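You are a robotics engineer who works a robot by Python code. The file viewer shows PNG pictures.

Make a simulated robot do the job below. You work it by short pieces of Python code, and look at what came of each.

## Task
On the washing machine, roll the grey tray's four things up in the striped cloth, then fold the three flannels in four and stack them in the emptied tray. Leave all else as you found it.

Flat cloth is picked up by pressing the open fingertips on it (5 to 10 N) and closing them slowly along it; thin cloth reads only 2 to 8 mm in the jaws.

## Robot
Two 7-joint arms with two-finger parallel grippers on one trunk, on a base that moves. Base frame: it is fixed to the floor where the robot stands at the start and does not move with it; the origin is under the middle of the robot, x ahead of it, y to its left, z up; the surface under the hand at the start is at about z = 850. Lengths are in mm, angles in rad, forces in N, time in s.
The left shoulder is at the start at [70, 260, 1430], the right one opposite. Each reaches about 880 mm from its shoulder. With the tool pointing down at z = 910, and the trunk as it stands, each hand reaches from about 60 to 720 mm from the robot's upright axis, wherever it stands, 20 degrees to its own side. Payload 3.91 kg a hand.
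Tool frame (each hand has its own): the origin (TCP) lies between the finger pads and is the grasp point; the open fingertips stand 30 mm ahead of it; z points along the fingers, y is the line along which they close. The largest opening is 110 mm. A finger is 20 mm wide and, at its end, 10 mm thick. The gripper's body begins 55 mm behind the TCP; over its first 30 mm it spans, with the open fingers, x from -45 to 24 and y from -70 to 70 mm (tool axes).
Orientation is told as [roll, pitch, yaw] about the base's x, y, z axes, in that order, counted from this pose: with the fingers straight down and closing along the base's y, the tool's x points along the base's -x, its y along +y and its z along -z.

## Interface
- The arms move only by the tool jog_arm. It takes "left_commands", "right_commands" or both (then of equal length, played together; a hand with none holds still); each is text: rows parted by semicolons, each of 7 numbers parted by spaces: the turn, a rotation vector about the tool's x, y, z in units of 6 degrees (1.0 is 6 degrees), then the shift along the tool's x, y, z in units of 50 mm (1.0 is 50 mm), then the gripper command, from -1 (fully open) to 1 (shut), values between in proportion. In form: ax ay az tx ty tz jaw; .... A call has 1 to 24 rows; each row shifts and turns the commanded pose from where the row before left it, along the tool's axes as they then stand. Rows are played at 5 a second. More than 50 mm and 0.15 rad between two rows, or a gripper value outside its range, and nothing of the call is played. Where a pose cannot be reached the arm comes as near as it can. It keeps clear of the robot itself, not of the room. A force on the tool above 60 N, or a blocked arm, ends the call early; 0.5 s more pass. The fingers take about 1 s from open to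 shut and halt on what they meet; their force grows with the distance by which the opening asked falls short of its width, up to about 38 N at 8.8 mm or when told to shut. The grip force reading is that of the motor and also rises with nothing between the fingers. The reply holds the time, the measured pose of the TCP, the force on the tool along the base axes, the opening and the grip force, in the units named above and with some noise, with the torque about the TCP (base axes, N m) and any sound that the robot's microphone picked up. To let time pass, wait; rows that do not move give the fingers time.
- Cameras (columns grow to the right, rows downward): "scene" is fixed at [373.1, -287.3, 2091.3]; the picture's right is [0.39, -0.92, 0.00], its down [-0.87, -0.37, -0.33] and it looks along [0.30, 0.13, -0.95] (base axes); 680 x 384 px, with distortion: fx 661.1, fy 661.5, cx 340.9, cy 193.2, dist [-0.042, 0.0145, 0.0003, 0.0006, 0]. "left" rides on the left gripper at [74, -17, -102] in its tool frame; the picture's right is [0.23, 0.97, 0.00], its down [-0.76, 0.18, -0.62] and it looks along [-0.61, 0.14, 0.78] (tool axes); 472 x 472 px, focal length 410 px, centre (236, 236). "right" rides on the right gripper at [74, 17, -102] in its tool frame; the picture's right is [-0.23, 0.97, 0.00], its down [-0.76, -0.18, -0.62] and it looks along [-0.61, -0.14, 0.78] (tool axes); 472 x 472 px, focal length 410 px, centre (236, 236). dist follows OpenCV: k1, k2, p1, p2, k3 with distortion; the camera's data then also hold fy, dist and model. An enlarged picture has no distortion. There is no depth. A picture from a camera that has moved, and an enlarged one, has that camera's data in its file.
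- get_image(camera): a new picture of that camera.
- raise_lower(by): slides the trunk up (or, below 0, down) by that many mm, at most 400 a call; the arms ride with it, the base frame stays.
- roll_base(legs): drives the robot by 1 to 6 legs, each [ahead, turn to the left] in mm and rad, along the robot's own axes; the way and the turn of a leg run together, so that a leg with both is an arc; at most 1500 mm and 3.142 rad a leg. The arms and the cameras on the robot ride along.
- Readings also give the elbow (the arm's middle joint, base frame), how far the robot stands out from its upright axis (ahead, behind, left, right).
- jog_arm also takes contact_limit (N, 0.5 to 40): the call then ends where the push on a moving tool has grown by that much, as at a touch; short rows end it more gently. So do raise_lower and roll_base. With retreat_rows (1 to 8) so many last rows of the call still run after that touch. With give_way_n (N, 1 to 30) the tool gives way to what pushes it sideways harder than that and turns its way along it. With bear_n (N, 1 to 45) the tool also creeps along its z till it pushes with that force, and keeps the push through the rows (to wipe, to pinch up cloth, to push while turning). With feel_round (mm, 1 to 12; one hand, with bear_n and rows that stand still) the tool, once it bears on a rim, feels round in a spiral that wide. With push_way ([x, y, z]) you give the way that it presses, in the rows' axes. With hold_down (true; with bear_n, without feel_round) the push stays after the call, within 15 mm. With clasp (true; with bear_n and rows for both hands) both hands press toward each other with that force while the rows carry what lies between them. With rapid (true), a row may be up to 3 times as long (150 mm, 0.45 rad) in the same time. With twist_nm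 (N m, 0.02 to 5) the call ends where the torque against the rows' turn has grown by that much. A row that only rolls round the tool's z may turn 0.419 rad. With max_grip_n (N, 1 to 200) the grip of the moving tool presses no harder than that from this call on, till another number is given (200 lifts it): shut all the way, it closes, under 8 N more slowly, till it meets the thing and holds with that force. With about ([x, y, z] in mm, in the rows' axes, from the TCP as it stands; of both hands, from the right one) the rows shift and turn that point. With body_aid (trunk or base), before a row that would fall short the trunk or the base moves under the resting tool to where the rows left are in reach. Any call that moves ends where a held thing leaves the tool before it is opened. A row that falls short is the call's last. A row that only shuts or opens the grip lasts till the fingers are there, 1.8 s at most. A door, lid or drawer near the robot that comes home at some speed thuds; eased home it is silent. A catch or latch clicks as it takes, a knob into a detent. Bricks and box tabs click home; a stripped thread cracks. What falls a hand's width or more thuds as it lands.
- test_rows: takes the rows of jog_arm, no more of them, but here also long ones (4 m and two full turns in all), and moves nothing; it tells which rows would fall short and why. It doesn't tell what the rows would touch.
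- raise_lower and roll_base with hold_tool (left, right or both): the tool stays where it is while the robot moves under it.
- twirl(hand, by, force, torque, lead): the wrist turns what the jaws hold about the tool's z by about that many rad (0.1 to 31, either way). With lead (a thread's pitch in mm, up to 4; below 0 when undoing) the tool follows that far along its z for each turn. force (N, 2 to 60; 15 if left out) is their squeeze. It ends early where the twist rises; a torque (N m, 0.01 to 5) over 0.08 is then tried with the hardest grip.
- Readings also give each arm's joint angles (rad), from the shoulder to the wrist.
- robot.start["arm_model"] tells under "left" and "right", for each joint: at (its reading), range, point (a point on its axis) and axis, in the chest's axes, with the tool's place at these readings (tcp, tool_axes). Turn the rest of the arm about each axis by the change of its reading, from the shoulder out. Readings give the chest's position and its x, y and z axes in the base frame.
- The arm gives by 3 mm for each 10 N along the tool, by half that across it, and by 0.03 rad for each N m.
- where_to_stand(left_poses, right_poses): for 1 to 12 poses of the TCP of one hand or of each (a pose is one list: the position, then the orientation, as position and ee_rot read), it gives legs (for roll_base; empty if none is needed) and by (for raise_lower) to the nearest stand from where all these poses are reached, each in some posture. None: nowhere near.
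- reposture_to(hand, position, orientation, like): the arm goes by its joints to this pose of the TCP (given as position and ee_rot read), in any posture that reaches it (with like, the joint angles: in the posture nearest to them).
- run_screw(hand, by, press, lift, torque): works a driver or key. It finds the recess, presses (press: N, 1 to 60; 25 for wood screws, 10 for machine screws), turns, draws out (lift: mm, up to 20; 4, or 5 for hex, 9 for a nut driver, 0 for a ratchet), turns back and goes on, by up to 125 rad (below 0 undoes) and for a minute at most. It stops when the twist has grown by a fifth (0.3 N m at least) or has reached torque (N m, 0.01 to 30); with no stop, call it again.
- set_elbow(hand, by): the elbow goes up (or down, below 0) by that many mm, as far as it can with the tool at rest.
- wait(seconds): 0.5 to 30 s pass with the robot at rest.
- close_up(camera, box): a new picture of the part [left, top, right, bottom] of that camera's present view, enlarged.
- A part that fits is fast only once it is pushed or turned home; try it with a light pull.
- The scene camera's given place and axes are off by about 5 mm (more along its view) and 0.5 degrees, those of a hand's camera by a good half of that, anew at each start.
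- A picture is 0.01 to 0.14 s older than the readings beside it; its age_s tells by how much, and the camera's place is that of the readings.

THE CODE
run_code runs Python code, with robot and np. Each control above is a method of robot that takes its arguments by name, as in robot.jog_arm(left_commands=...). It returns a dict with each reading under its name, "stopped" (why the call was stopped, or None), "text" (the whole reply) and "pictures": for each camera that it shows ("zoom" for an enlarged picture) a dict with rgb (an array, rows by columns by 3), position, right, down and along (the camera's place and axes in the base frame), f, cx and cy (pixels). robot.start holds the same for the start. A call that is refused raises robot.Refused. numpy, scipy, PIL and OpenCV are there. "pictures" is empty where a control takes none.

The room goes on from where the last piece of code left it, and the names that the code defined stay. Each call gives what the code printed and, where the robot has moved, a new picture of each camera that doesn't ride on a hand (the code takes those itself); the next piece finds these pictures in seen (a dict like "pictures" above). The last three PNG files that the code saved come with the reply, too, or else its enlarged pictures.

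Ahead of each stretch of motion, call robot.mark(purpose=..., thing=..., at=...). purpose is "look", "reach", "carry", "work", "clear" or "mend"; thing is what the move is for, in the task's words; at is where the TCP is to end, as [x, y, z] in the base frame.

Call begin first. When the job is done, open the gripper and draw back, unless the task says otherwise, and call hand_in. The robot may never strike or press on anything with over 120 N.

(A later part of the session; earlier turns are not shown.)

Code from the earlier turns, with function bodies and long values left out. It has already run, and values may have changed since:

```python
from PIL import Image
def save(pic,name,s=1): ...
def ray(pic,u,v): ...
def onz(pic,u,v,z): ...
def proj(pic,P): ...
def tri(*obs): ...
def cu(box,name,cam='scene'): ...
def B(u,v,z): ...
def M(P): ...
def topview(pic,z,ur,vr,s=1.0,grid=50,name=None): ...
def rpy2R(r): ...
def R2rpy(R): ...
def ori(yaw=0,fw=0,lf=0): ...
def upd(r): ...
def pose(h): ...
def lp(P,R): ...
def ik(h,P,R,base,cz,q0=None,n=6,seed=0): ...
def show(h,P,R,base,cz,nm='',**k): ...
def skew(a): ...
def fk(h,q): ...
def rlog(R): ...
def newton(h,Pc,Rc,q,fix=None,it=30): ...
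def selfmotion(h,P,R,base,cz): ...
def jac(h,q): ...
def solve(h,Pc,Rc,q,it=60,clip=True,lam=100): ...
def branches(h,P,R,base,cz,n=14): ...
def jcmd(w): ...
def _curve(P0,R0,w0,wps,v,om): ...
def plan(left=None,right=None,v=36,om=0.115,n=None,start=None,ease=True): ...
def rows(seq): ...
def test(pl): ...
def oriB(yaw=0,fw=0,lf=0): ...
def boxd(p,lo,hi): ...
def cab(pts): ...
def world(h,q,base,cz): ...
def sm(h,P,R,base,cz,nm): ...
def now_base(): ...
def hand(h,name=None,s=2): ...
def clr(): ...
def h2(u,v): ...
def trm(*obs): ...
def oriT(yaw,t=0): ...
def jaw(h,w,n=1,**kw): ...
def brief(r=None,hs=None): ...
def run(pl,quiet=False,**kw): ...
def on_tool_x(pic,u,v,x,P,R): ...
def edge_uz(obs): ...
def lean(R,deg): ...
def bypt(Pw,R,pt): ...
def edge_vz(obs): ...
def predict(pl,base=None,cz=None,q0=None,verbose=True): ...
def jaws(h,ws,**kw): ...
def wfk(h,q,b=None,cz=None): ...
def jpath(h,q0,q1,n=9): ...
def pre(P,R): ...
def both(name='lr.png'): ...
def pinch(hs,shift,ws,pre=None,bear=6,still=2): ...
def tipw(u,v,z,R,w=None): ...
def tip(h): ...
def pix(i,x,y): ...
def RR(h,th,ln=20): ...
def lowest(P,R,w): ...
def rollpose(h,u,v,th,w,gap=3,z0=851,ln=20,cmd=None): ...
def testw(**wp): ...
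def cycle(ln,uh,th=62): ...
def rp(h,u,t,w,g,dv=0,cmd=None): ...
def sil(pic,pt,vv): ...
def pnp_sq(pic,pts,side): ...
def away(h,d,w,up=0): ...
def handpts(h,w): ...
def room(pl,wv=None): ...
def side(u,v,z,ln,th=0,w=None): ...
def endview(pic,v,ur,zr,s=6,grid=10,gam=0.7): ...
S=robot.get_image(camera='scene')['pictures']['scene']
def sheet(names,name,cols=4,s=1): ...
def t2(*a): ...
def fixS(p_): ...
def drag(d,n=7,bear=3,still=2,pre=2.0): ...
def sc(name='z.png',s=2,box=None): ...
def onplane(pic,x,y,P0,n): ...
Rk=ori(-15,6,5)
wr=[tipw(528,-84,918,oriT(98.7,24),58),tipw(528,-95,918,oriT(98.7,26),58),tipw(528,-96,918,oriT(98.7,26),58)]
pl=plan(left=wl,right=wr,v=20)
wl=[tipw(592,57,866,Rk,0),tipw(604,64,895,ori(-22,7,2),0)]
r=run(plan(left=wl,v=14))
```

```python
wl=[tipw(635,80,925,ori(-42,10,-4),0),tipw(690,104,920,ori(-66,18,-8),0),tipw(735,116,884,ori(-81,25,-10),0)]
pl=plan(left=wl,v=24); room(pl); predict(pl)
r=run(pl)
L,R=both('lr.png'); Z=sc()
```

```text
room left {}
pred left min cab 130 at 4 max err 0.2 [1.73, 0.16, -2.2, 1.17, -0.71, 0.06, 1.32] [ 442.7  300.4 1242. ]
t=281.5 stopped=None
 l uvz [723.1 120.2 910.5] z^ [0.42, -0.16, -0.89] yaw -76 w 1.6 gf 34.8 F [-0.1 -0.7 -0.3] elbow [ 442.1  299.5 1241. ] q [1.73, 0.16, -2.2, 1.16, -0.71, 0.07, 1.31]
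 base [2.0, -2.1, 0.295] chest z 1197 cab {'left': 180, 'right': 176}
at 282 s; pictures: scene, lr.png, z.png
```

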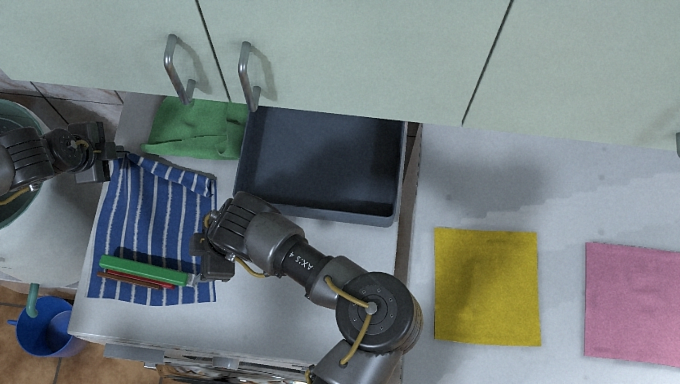

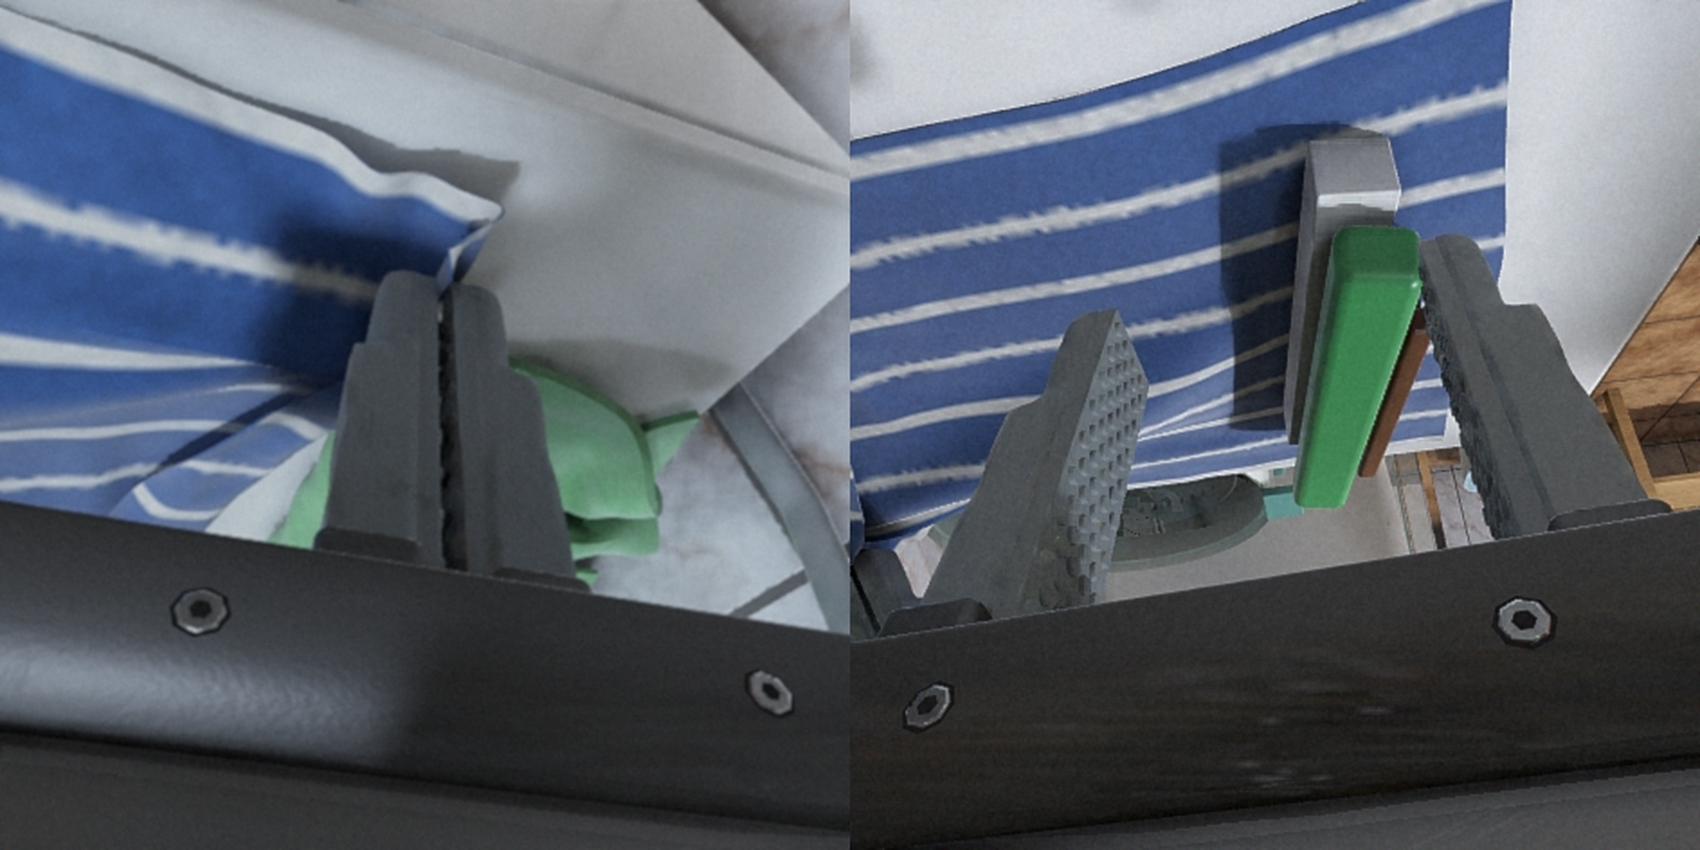

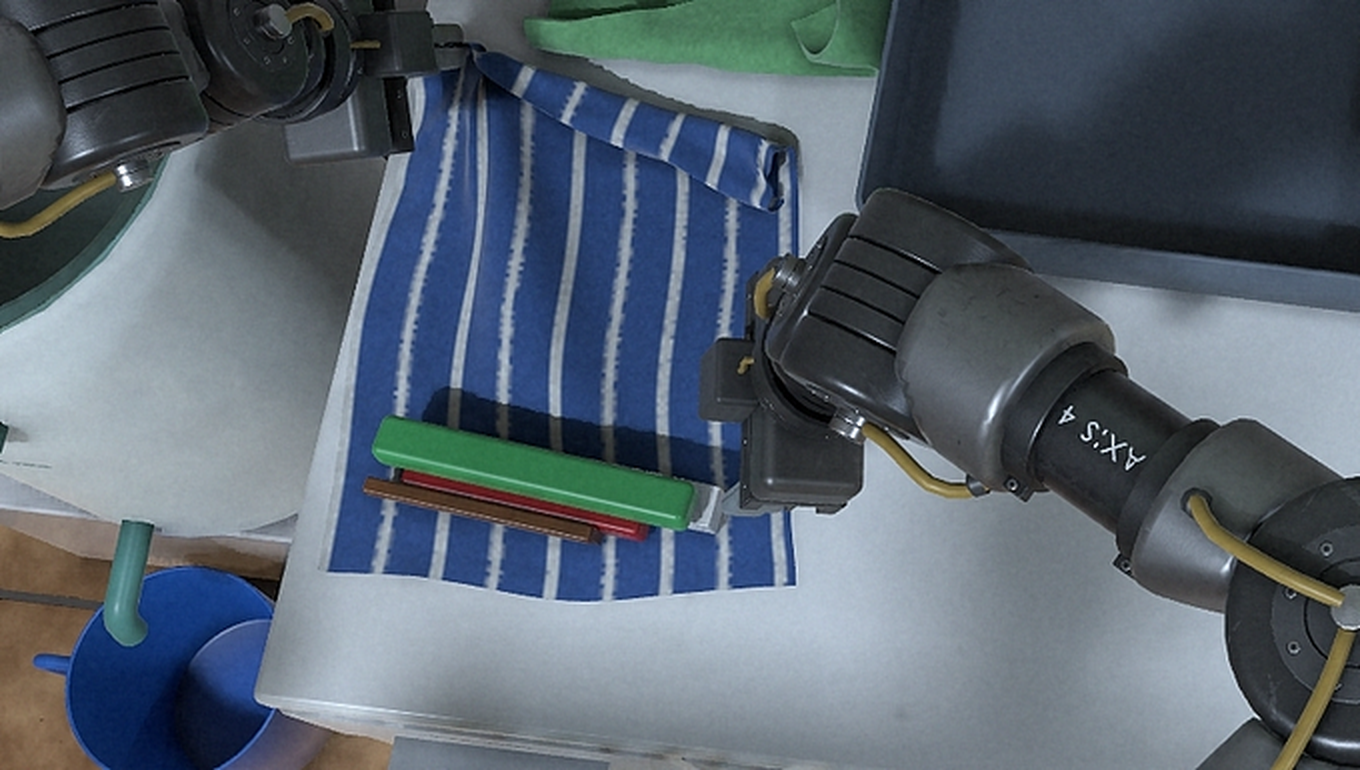

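```python
box=[85,235,209,305]
za=sc('z3.png',2,box); Ra=hand('right')
r=upd(robot.wait(seconds=0.5)); print(r['clock'])
zb=sc('z4.png',2,box); Rb=hand('right')
a=np.vstack([topview(za,880,(450,560),(-110,130),4,10),topview(zb,880,(450,560),(-110,130),4,10)]); Image.fromarray(a).save('a.png')
```

```text
282.3
at 282 s; pictures: scene, z3.png, z4.png, a.png
```

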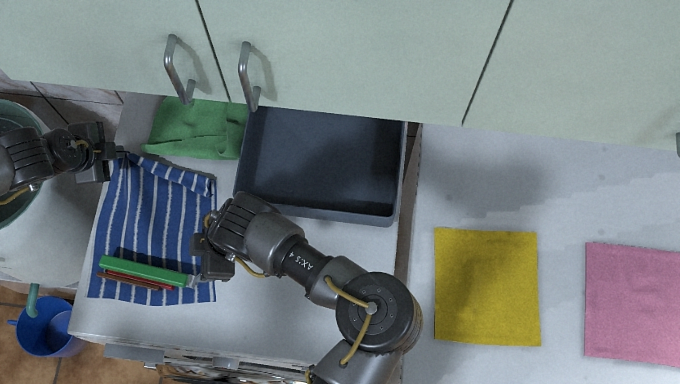

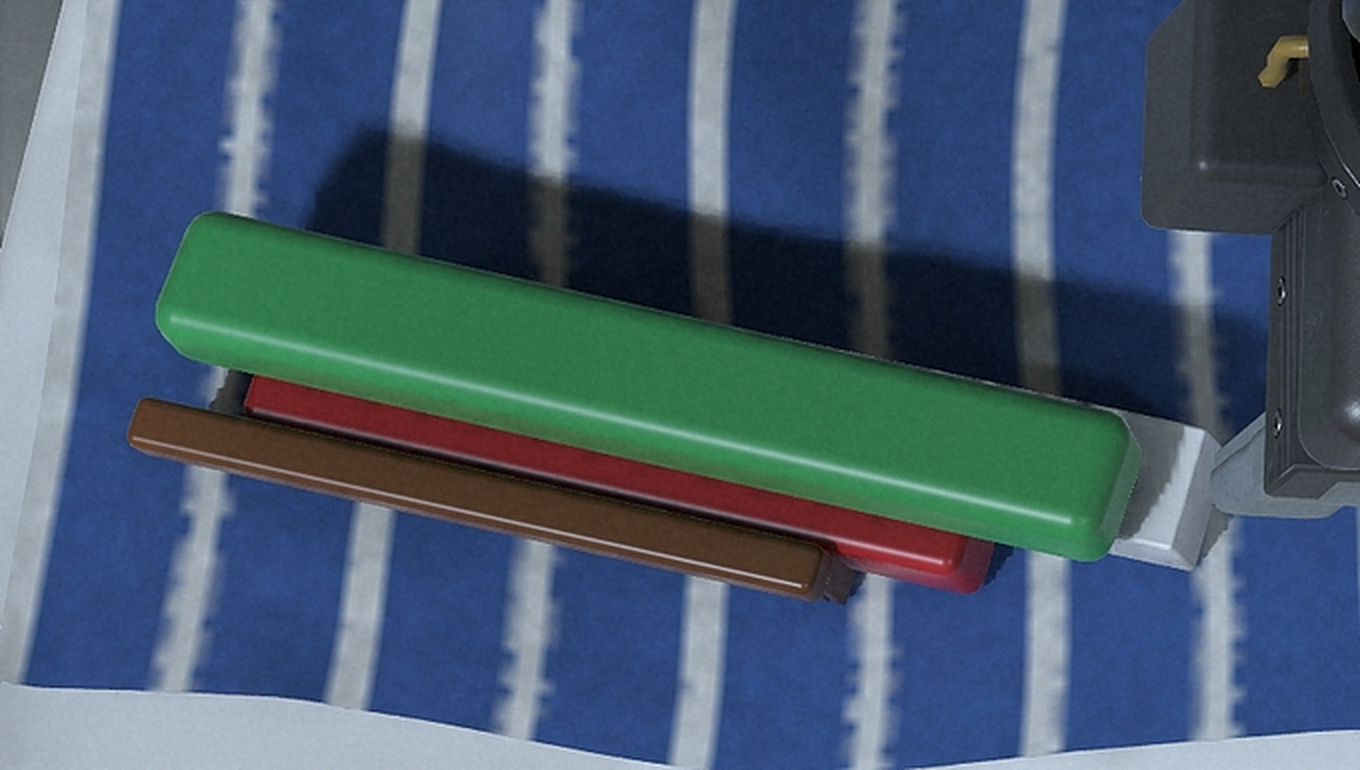

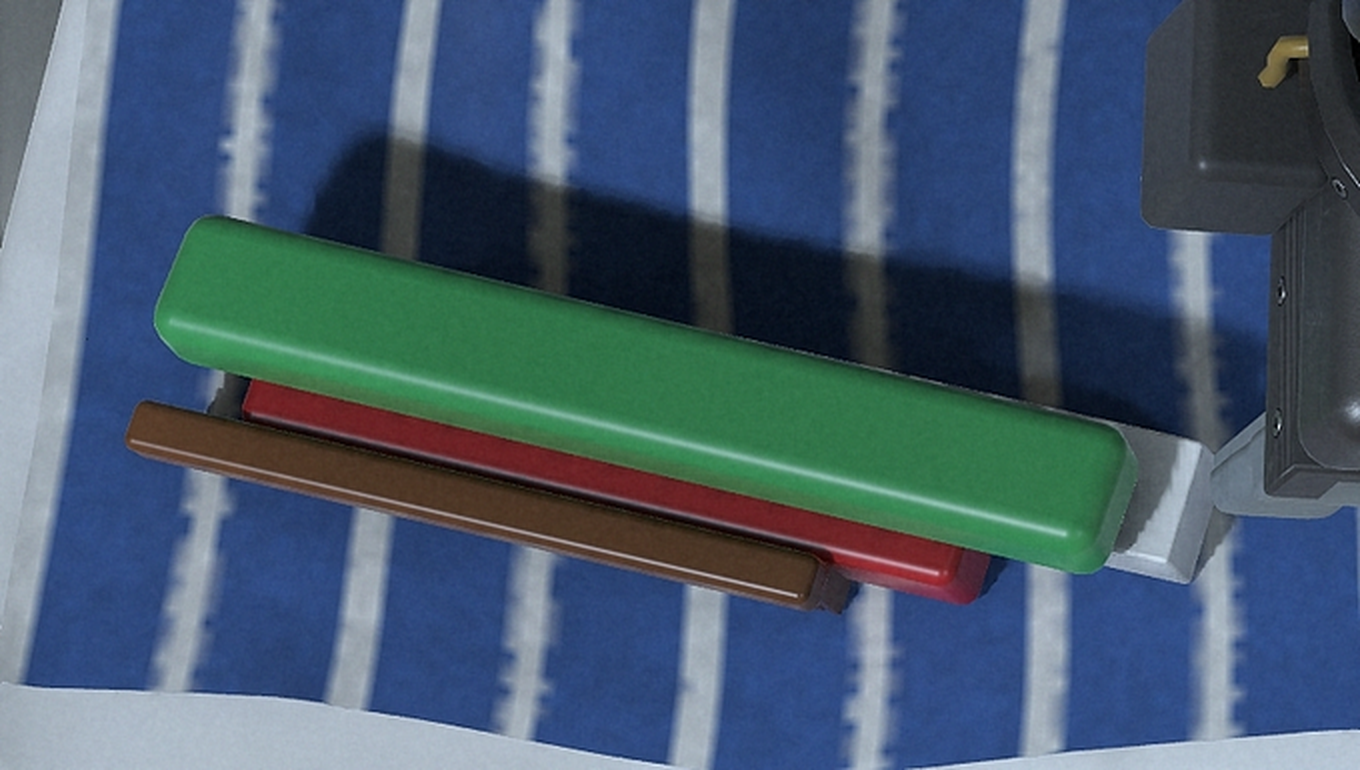

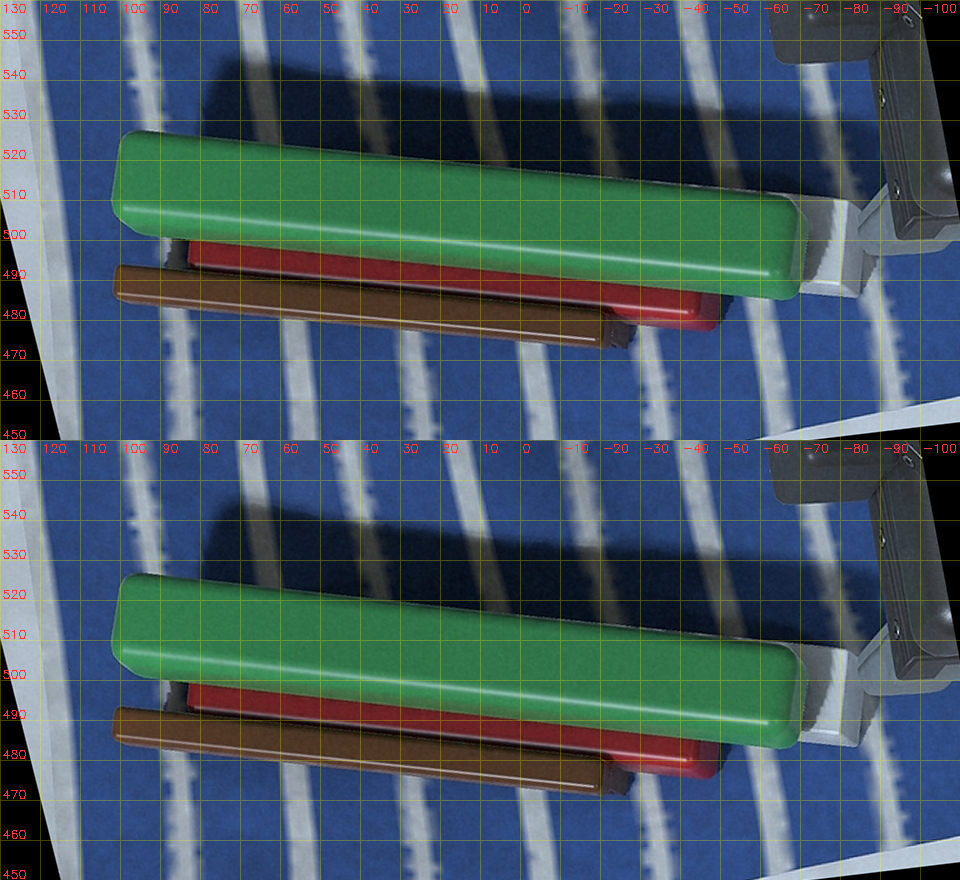

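```python
Z=sc(); topview(Z,852,(420,790),(-170,170),3,50,'tv2.png')
```

```text
at 282 s; pictures: z.png, tv2.png
```

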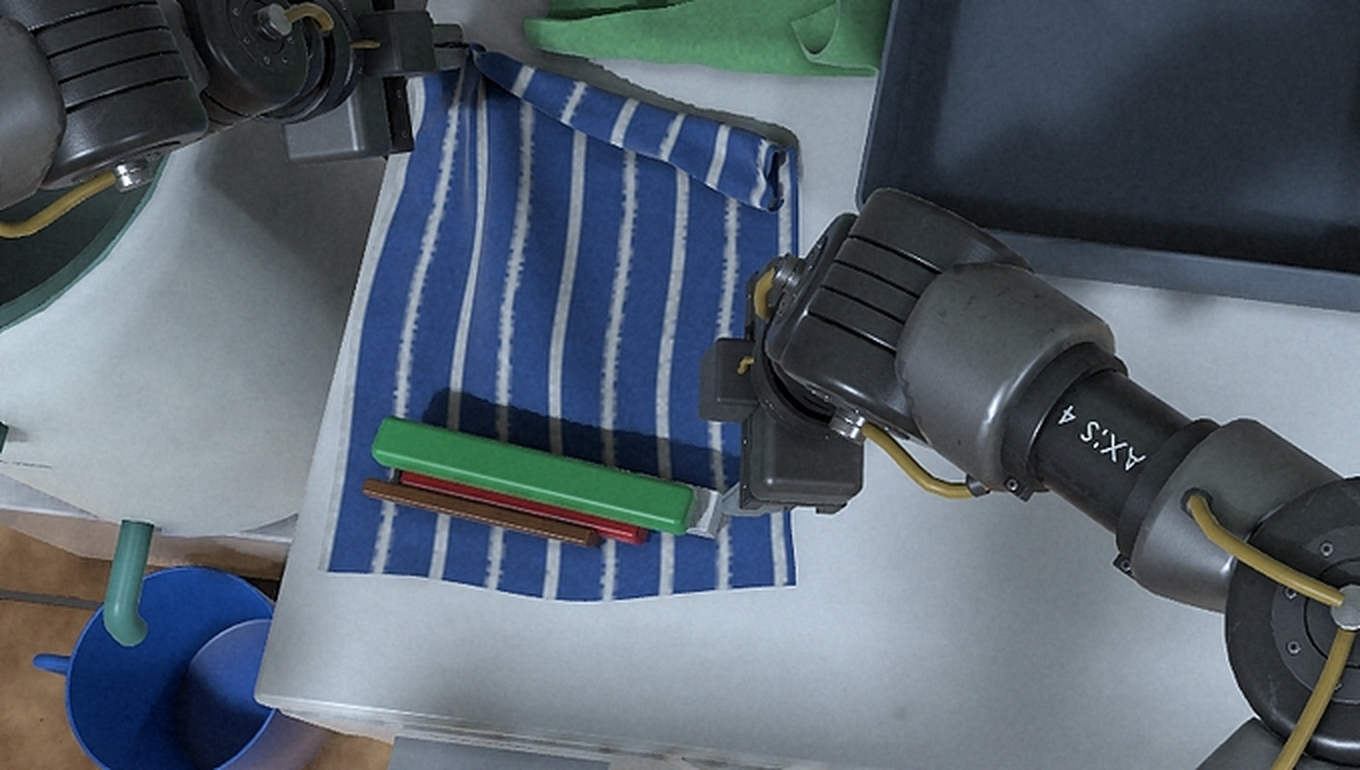

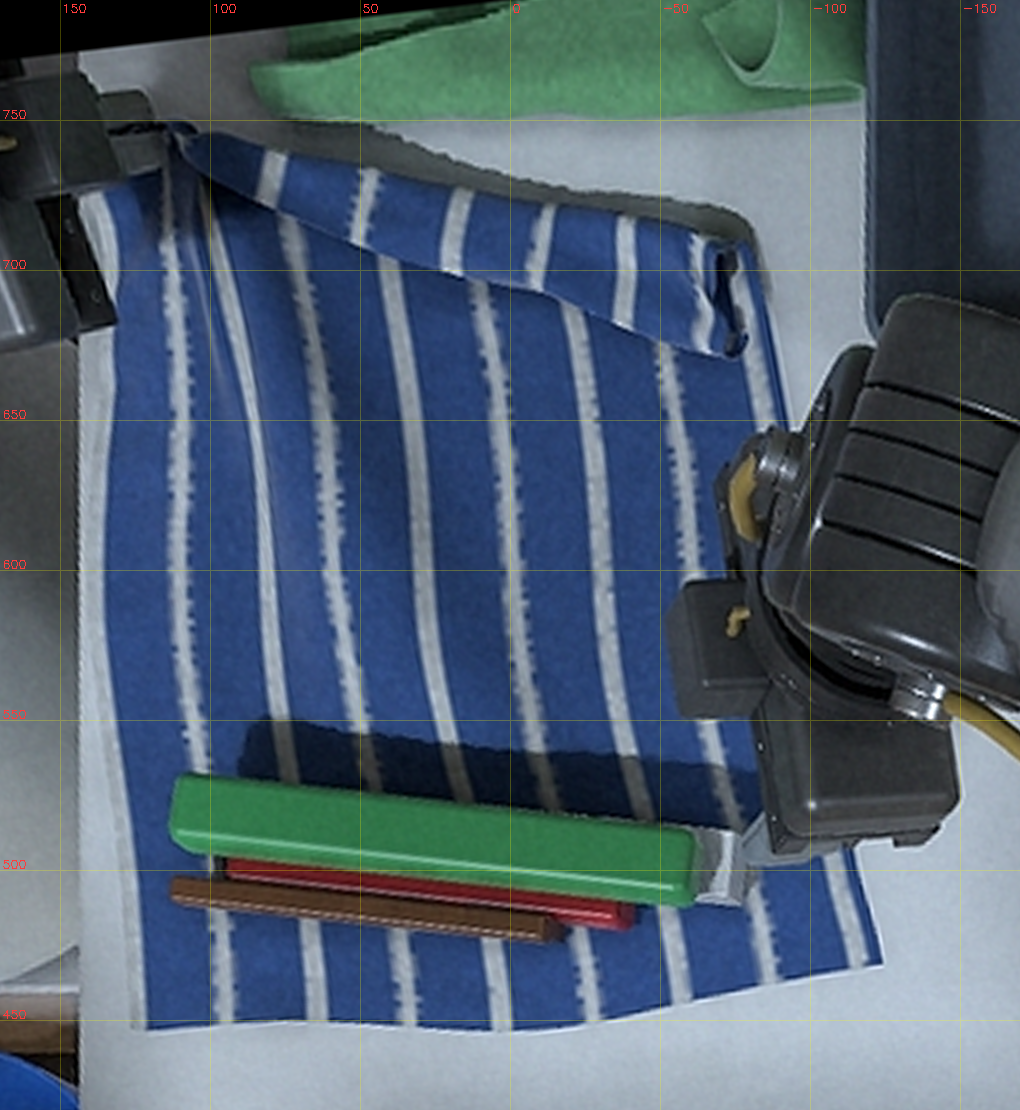

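```python
ACT=['left','right']
Rs=oriT(81.5,6)
wr=[tipw(505,-40,918,oriT(88,14),64),tipw(493,16,897,Rs,68)]
wl=[tipw(732,116,878,ori(-81,25,-10),0),tipw(729,117,870,ori(-81,25,-10),0)]
robot.mark(purpose='reach',thing='the four things',at=tipw(492,16,855,Rs,68)[0].tolist())
r=run(plan(left=wl,right=wr,v=30))
R=hand('right','r.png'); topview(R,880,(450,560),(-110,130),4,10,'a.png')
```

```text
t=284.4 stopped=None
 l uvz [715.9 121.8 896.9] z^ [0.42, -0.16, -0.89] yaw -76 w 1.6 gf 34.4 F [ 0.3 -0.7  0.3] elbow [ 442.6  304.6 1234. ] q [1.71, 0.17, -2.2, 1.19, -0.7, 0.03, 1.32]
 r uvz [492.1  12.5 926.7] z^ [0.02, 0.11, -0.99] yaw 81 w 69.0 gf 0.0 F [0.1 0.2 0.2] elbow [ 447.  -239.2 1257. ] q [1.75, 0.04, -1.87, 1.66, -1.16, 0.13, 1.79]
 base [2.0, -2.1, 0.295] chest z 1198 cab {'left': 193, 'right': 188}
at 284 s; pictures: scene, r.png, a.png
```

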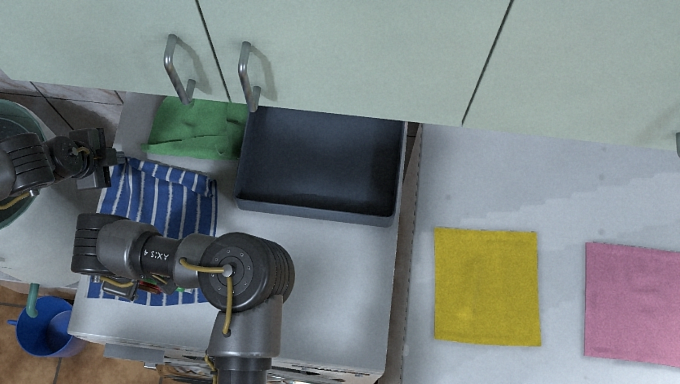

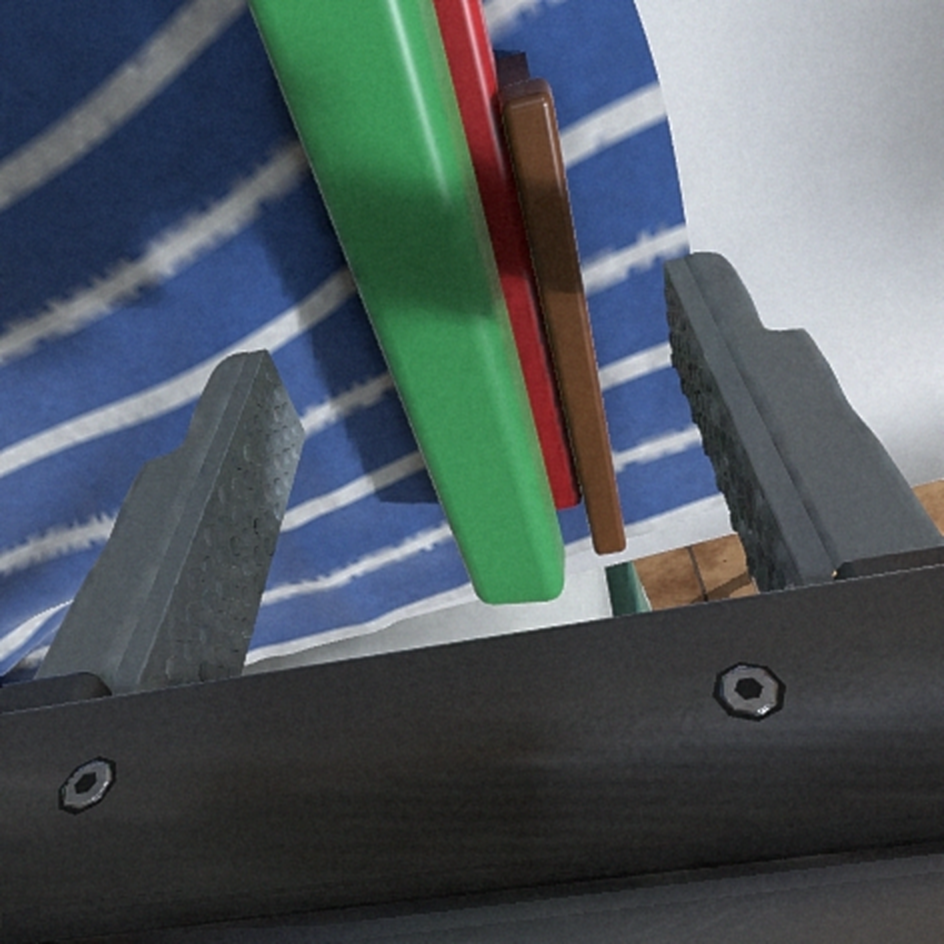

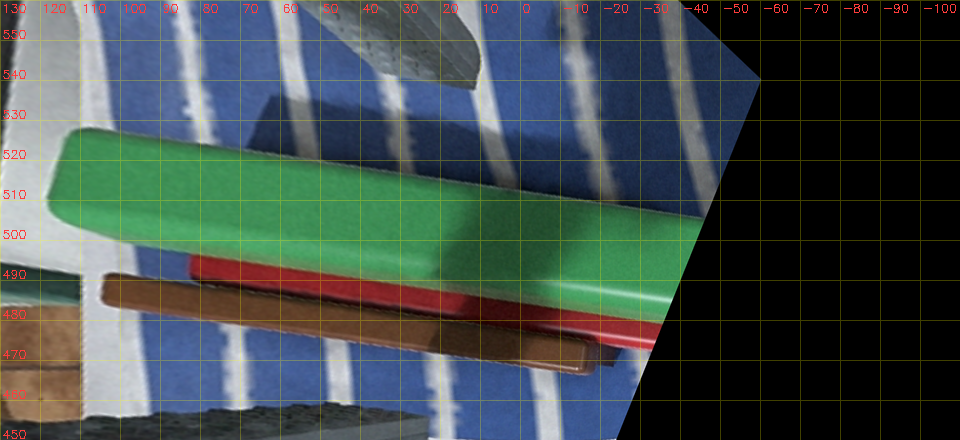

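```python
ACT=['right']
Rs=oriT(80,6)
r=run(plan(right=[tipw(491,16,875,Rs,64),tipw(490.5,16,856,Rs,56)],v=18),quiet=True)
r=jaw('right',0,max_grip_n=14); brief(r)
R=hand('right','r0.png')
Rs2=oriT(95,6)
wr=[tipw(494,16,870,Rs,0),tipw(540,18,880,oriT(86,6),0),tipw(610,22,876,oriT(94,6),0),tipw(622,23,863,Rs2,0)]
pl=plan(right=wr,v=20); predict(pl)
if 38<r['right_grip_width']<48:
    robot.mark(purpose='carry',thing='the four things',at=tipw(622,23,856,Rs2,0)[0].tolist())
    r=run(pl)
    L,R=both('lr.png')
```

```text
t=291.1 stopped=None
 r uvz [490.1  13.7 885.7] z^ [0.01, 0.11, -0.99] yaw 80 w 42.1 gf 11.2 F [-0.3  0.3  0.8] elbow [ 449.6 -233.7 1229. ] q [1.68, 0.02, -1.92, 1.62, -1.11, 0.08, 1.79]
 base [2.1, -2.1, 0.295] chest z 1198 cab {'left': 193, 'right': 201}
pred right min cab 167 at 8 max err 0.2 [1.68, -0.2, -2.16, 0.88, -1.04, 0.51, 1.12] [ 438.8 -158.  1222. ]
t=293.6 stopped=None
 r uvz [621.9  19.1 893.3] z^ [-0.01, 0.1, -0.99] yaw 95 w 42.1 gf 11.3 F [-0.1  0.1 -1. ] elbow [ 437.5 -157.3 1223. ] q [1.68, -0.19, -2.16, 0.88, -1.04, 0.52, 1.12]
 base [2.1, -2.1, 0.295] chest z 1199 cab {'left': 193, 'right': 174}
at 294 s; pictures: scene, r0.png, lr.png
```

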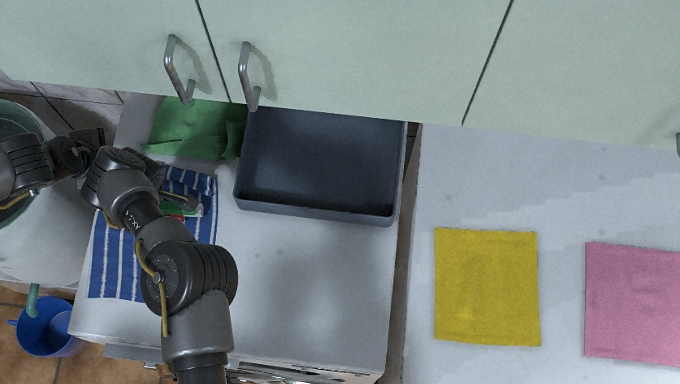

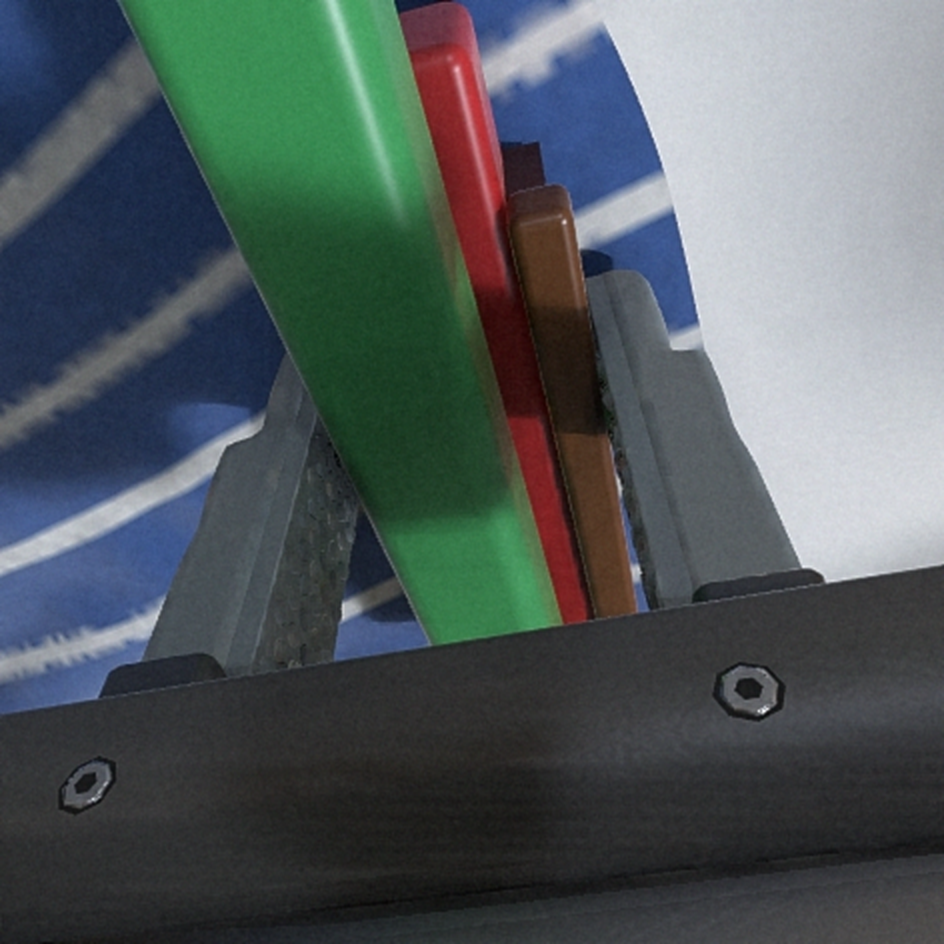

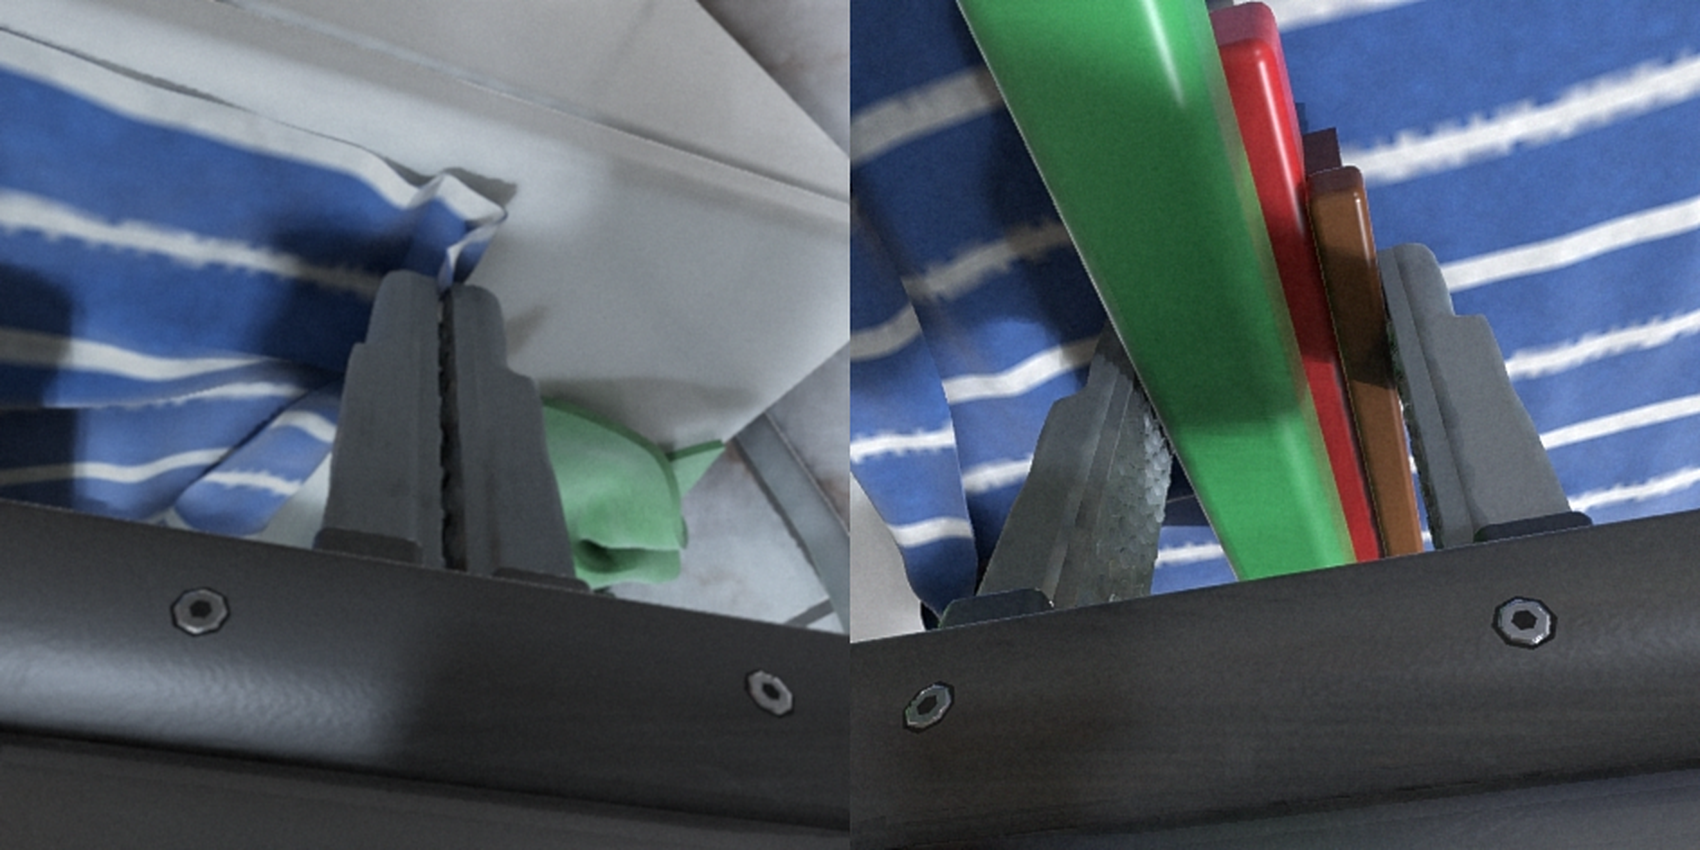

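```python
r=run(plan(right=[tipw(622,23,855,Rs2,0)],v=4,ease=False),contact_limit=2.5)
r=jaw('right',54,max_grip_n=200)
wr=[tipw(622,22,880,Rs2,57),tipw(625,12,912,oriT(90,8),56),tipw(650,-45,918,ori(62,8,4),40),tipw(676,-74,900,ori(35,8,-2),30)]
pl=plan(right=wr,v=26); room(pl); predict(pl)
robot.mark(purpose='reach',thing='striped cloth',at=tipw(684,-76,855,ori(20,6,-4),28)[0].tolist())
r=run(pl)
L,R=both('lr.png'); Z=sc()
```

```text
t=297.1 stopped=stopped in row 3 (right hand): the force on the tool changed by as much as was asked; the commanded pose now l
 r uvz [623.   19.9 886. ] z^ [-0.01, 0.1, -0.99] yaw 95 w 42.1 gf 11.9 F [-0.2 -0.   0.5] elbow [ 437.1 -155.1 1217. ] q [1.67, -0.2, -2.17, 0.86, -1.03, 0.52, 1.1]
 base [2.0, -2.1, 0.295] chest z 1199 cab {'left': 193, 'right': 180}
room right {('finger', 'machine'): (np.float64(5.5), 0.0)}
pred right min cab 121 at 9 max err 0.1 [1.69, -0.06, -1.99, 0.86, -1.27, 0.23, 1.92] [ 448.6 -207.3 1231.7]
t=301.0 stopped=None
 r uvz [671.4 -73.2 930.7] z^ [0.14, -0.04, -0.99] yaw 35 w 30.8 gf 0.0 F [ 0.1 -0.   0.3] elbow [ 447.3 -206.  1232. ] q [1.69, -0.06, -1.98, 0.85, -1.27, 0.22, 1.91]
 base [2.1, -2.1, 0.295] chest z 1199 cab {'left': 194, 'right': 128}
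at 301 s; pictures: scene, lr.png, z.png
```

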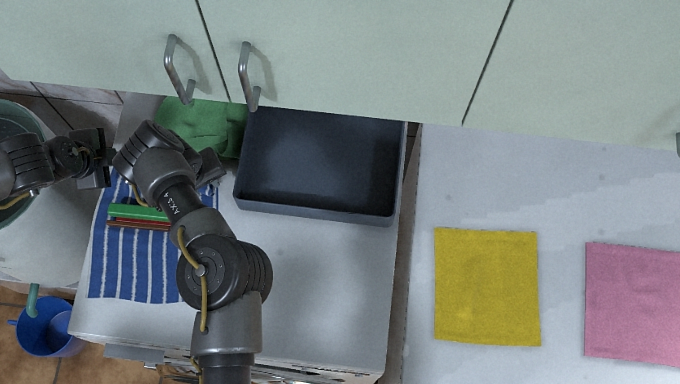

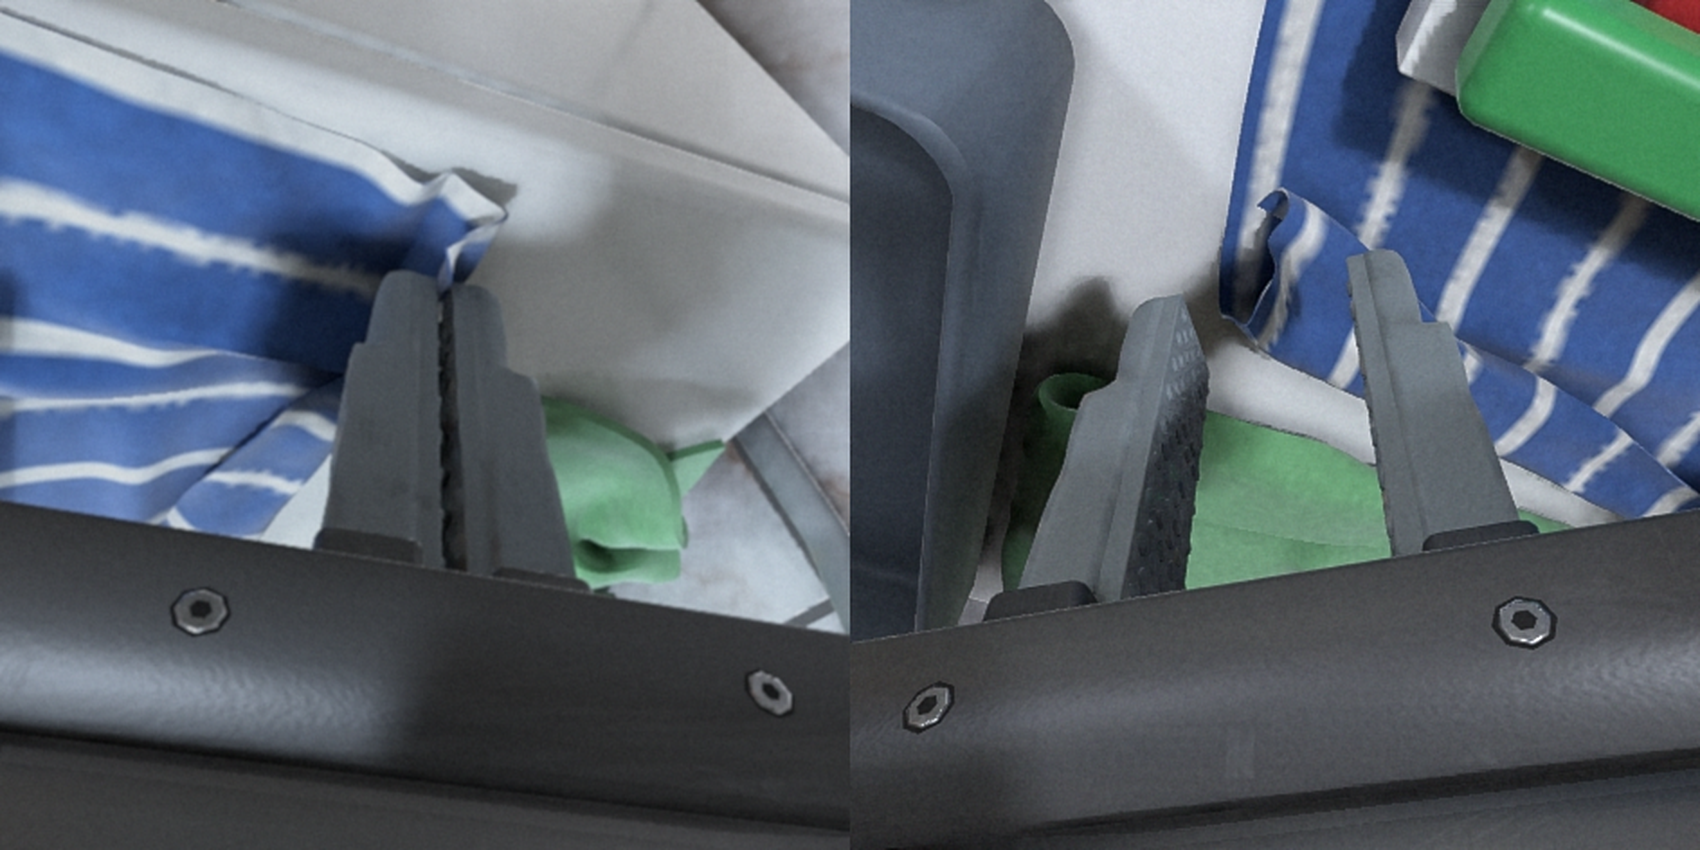

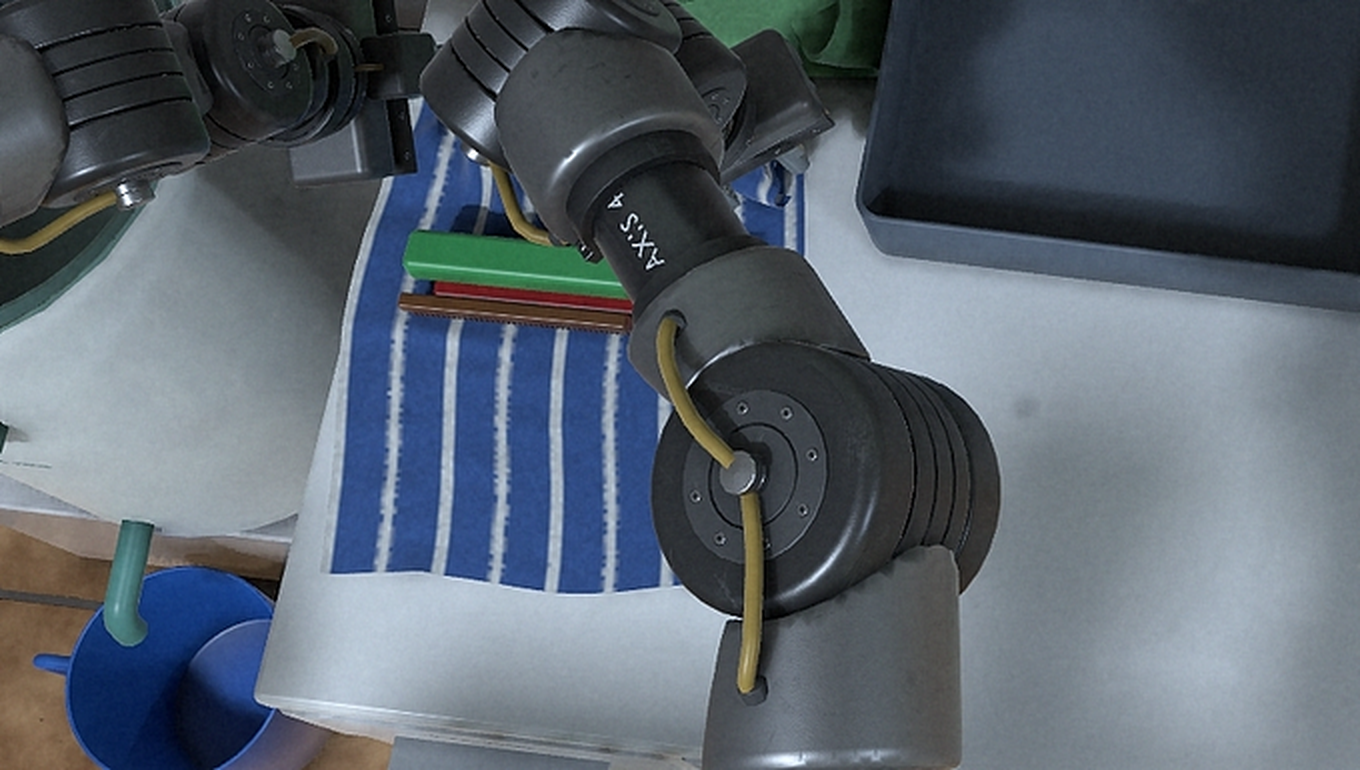

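```python
z2=cu([180,80,300,200],'z2.png','right'); save(z2,'z2.png',2)
pp=proj(S,np.array([B(675,-75,860)]))[0]
z3=sc('z3.png',2,[int(pp[0]-30),int(pp[1]-17),int(pp[0]+30),int(pp[1]+17)])
z4=fixS(robot.close_up(camera='scene',box=[90,180,214,250])['pictures']['zoom'])
a=np.vstack([topview(z4,880,(570,680),(-110,150),4,10),topview(R,880,(600,720),(-110,150),4,10)]); Image.fromarray(a).save('a.png')
```

```text
at 301 s; pictures: z2.png, z3.png, a.png
```

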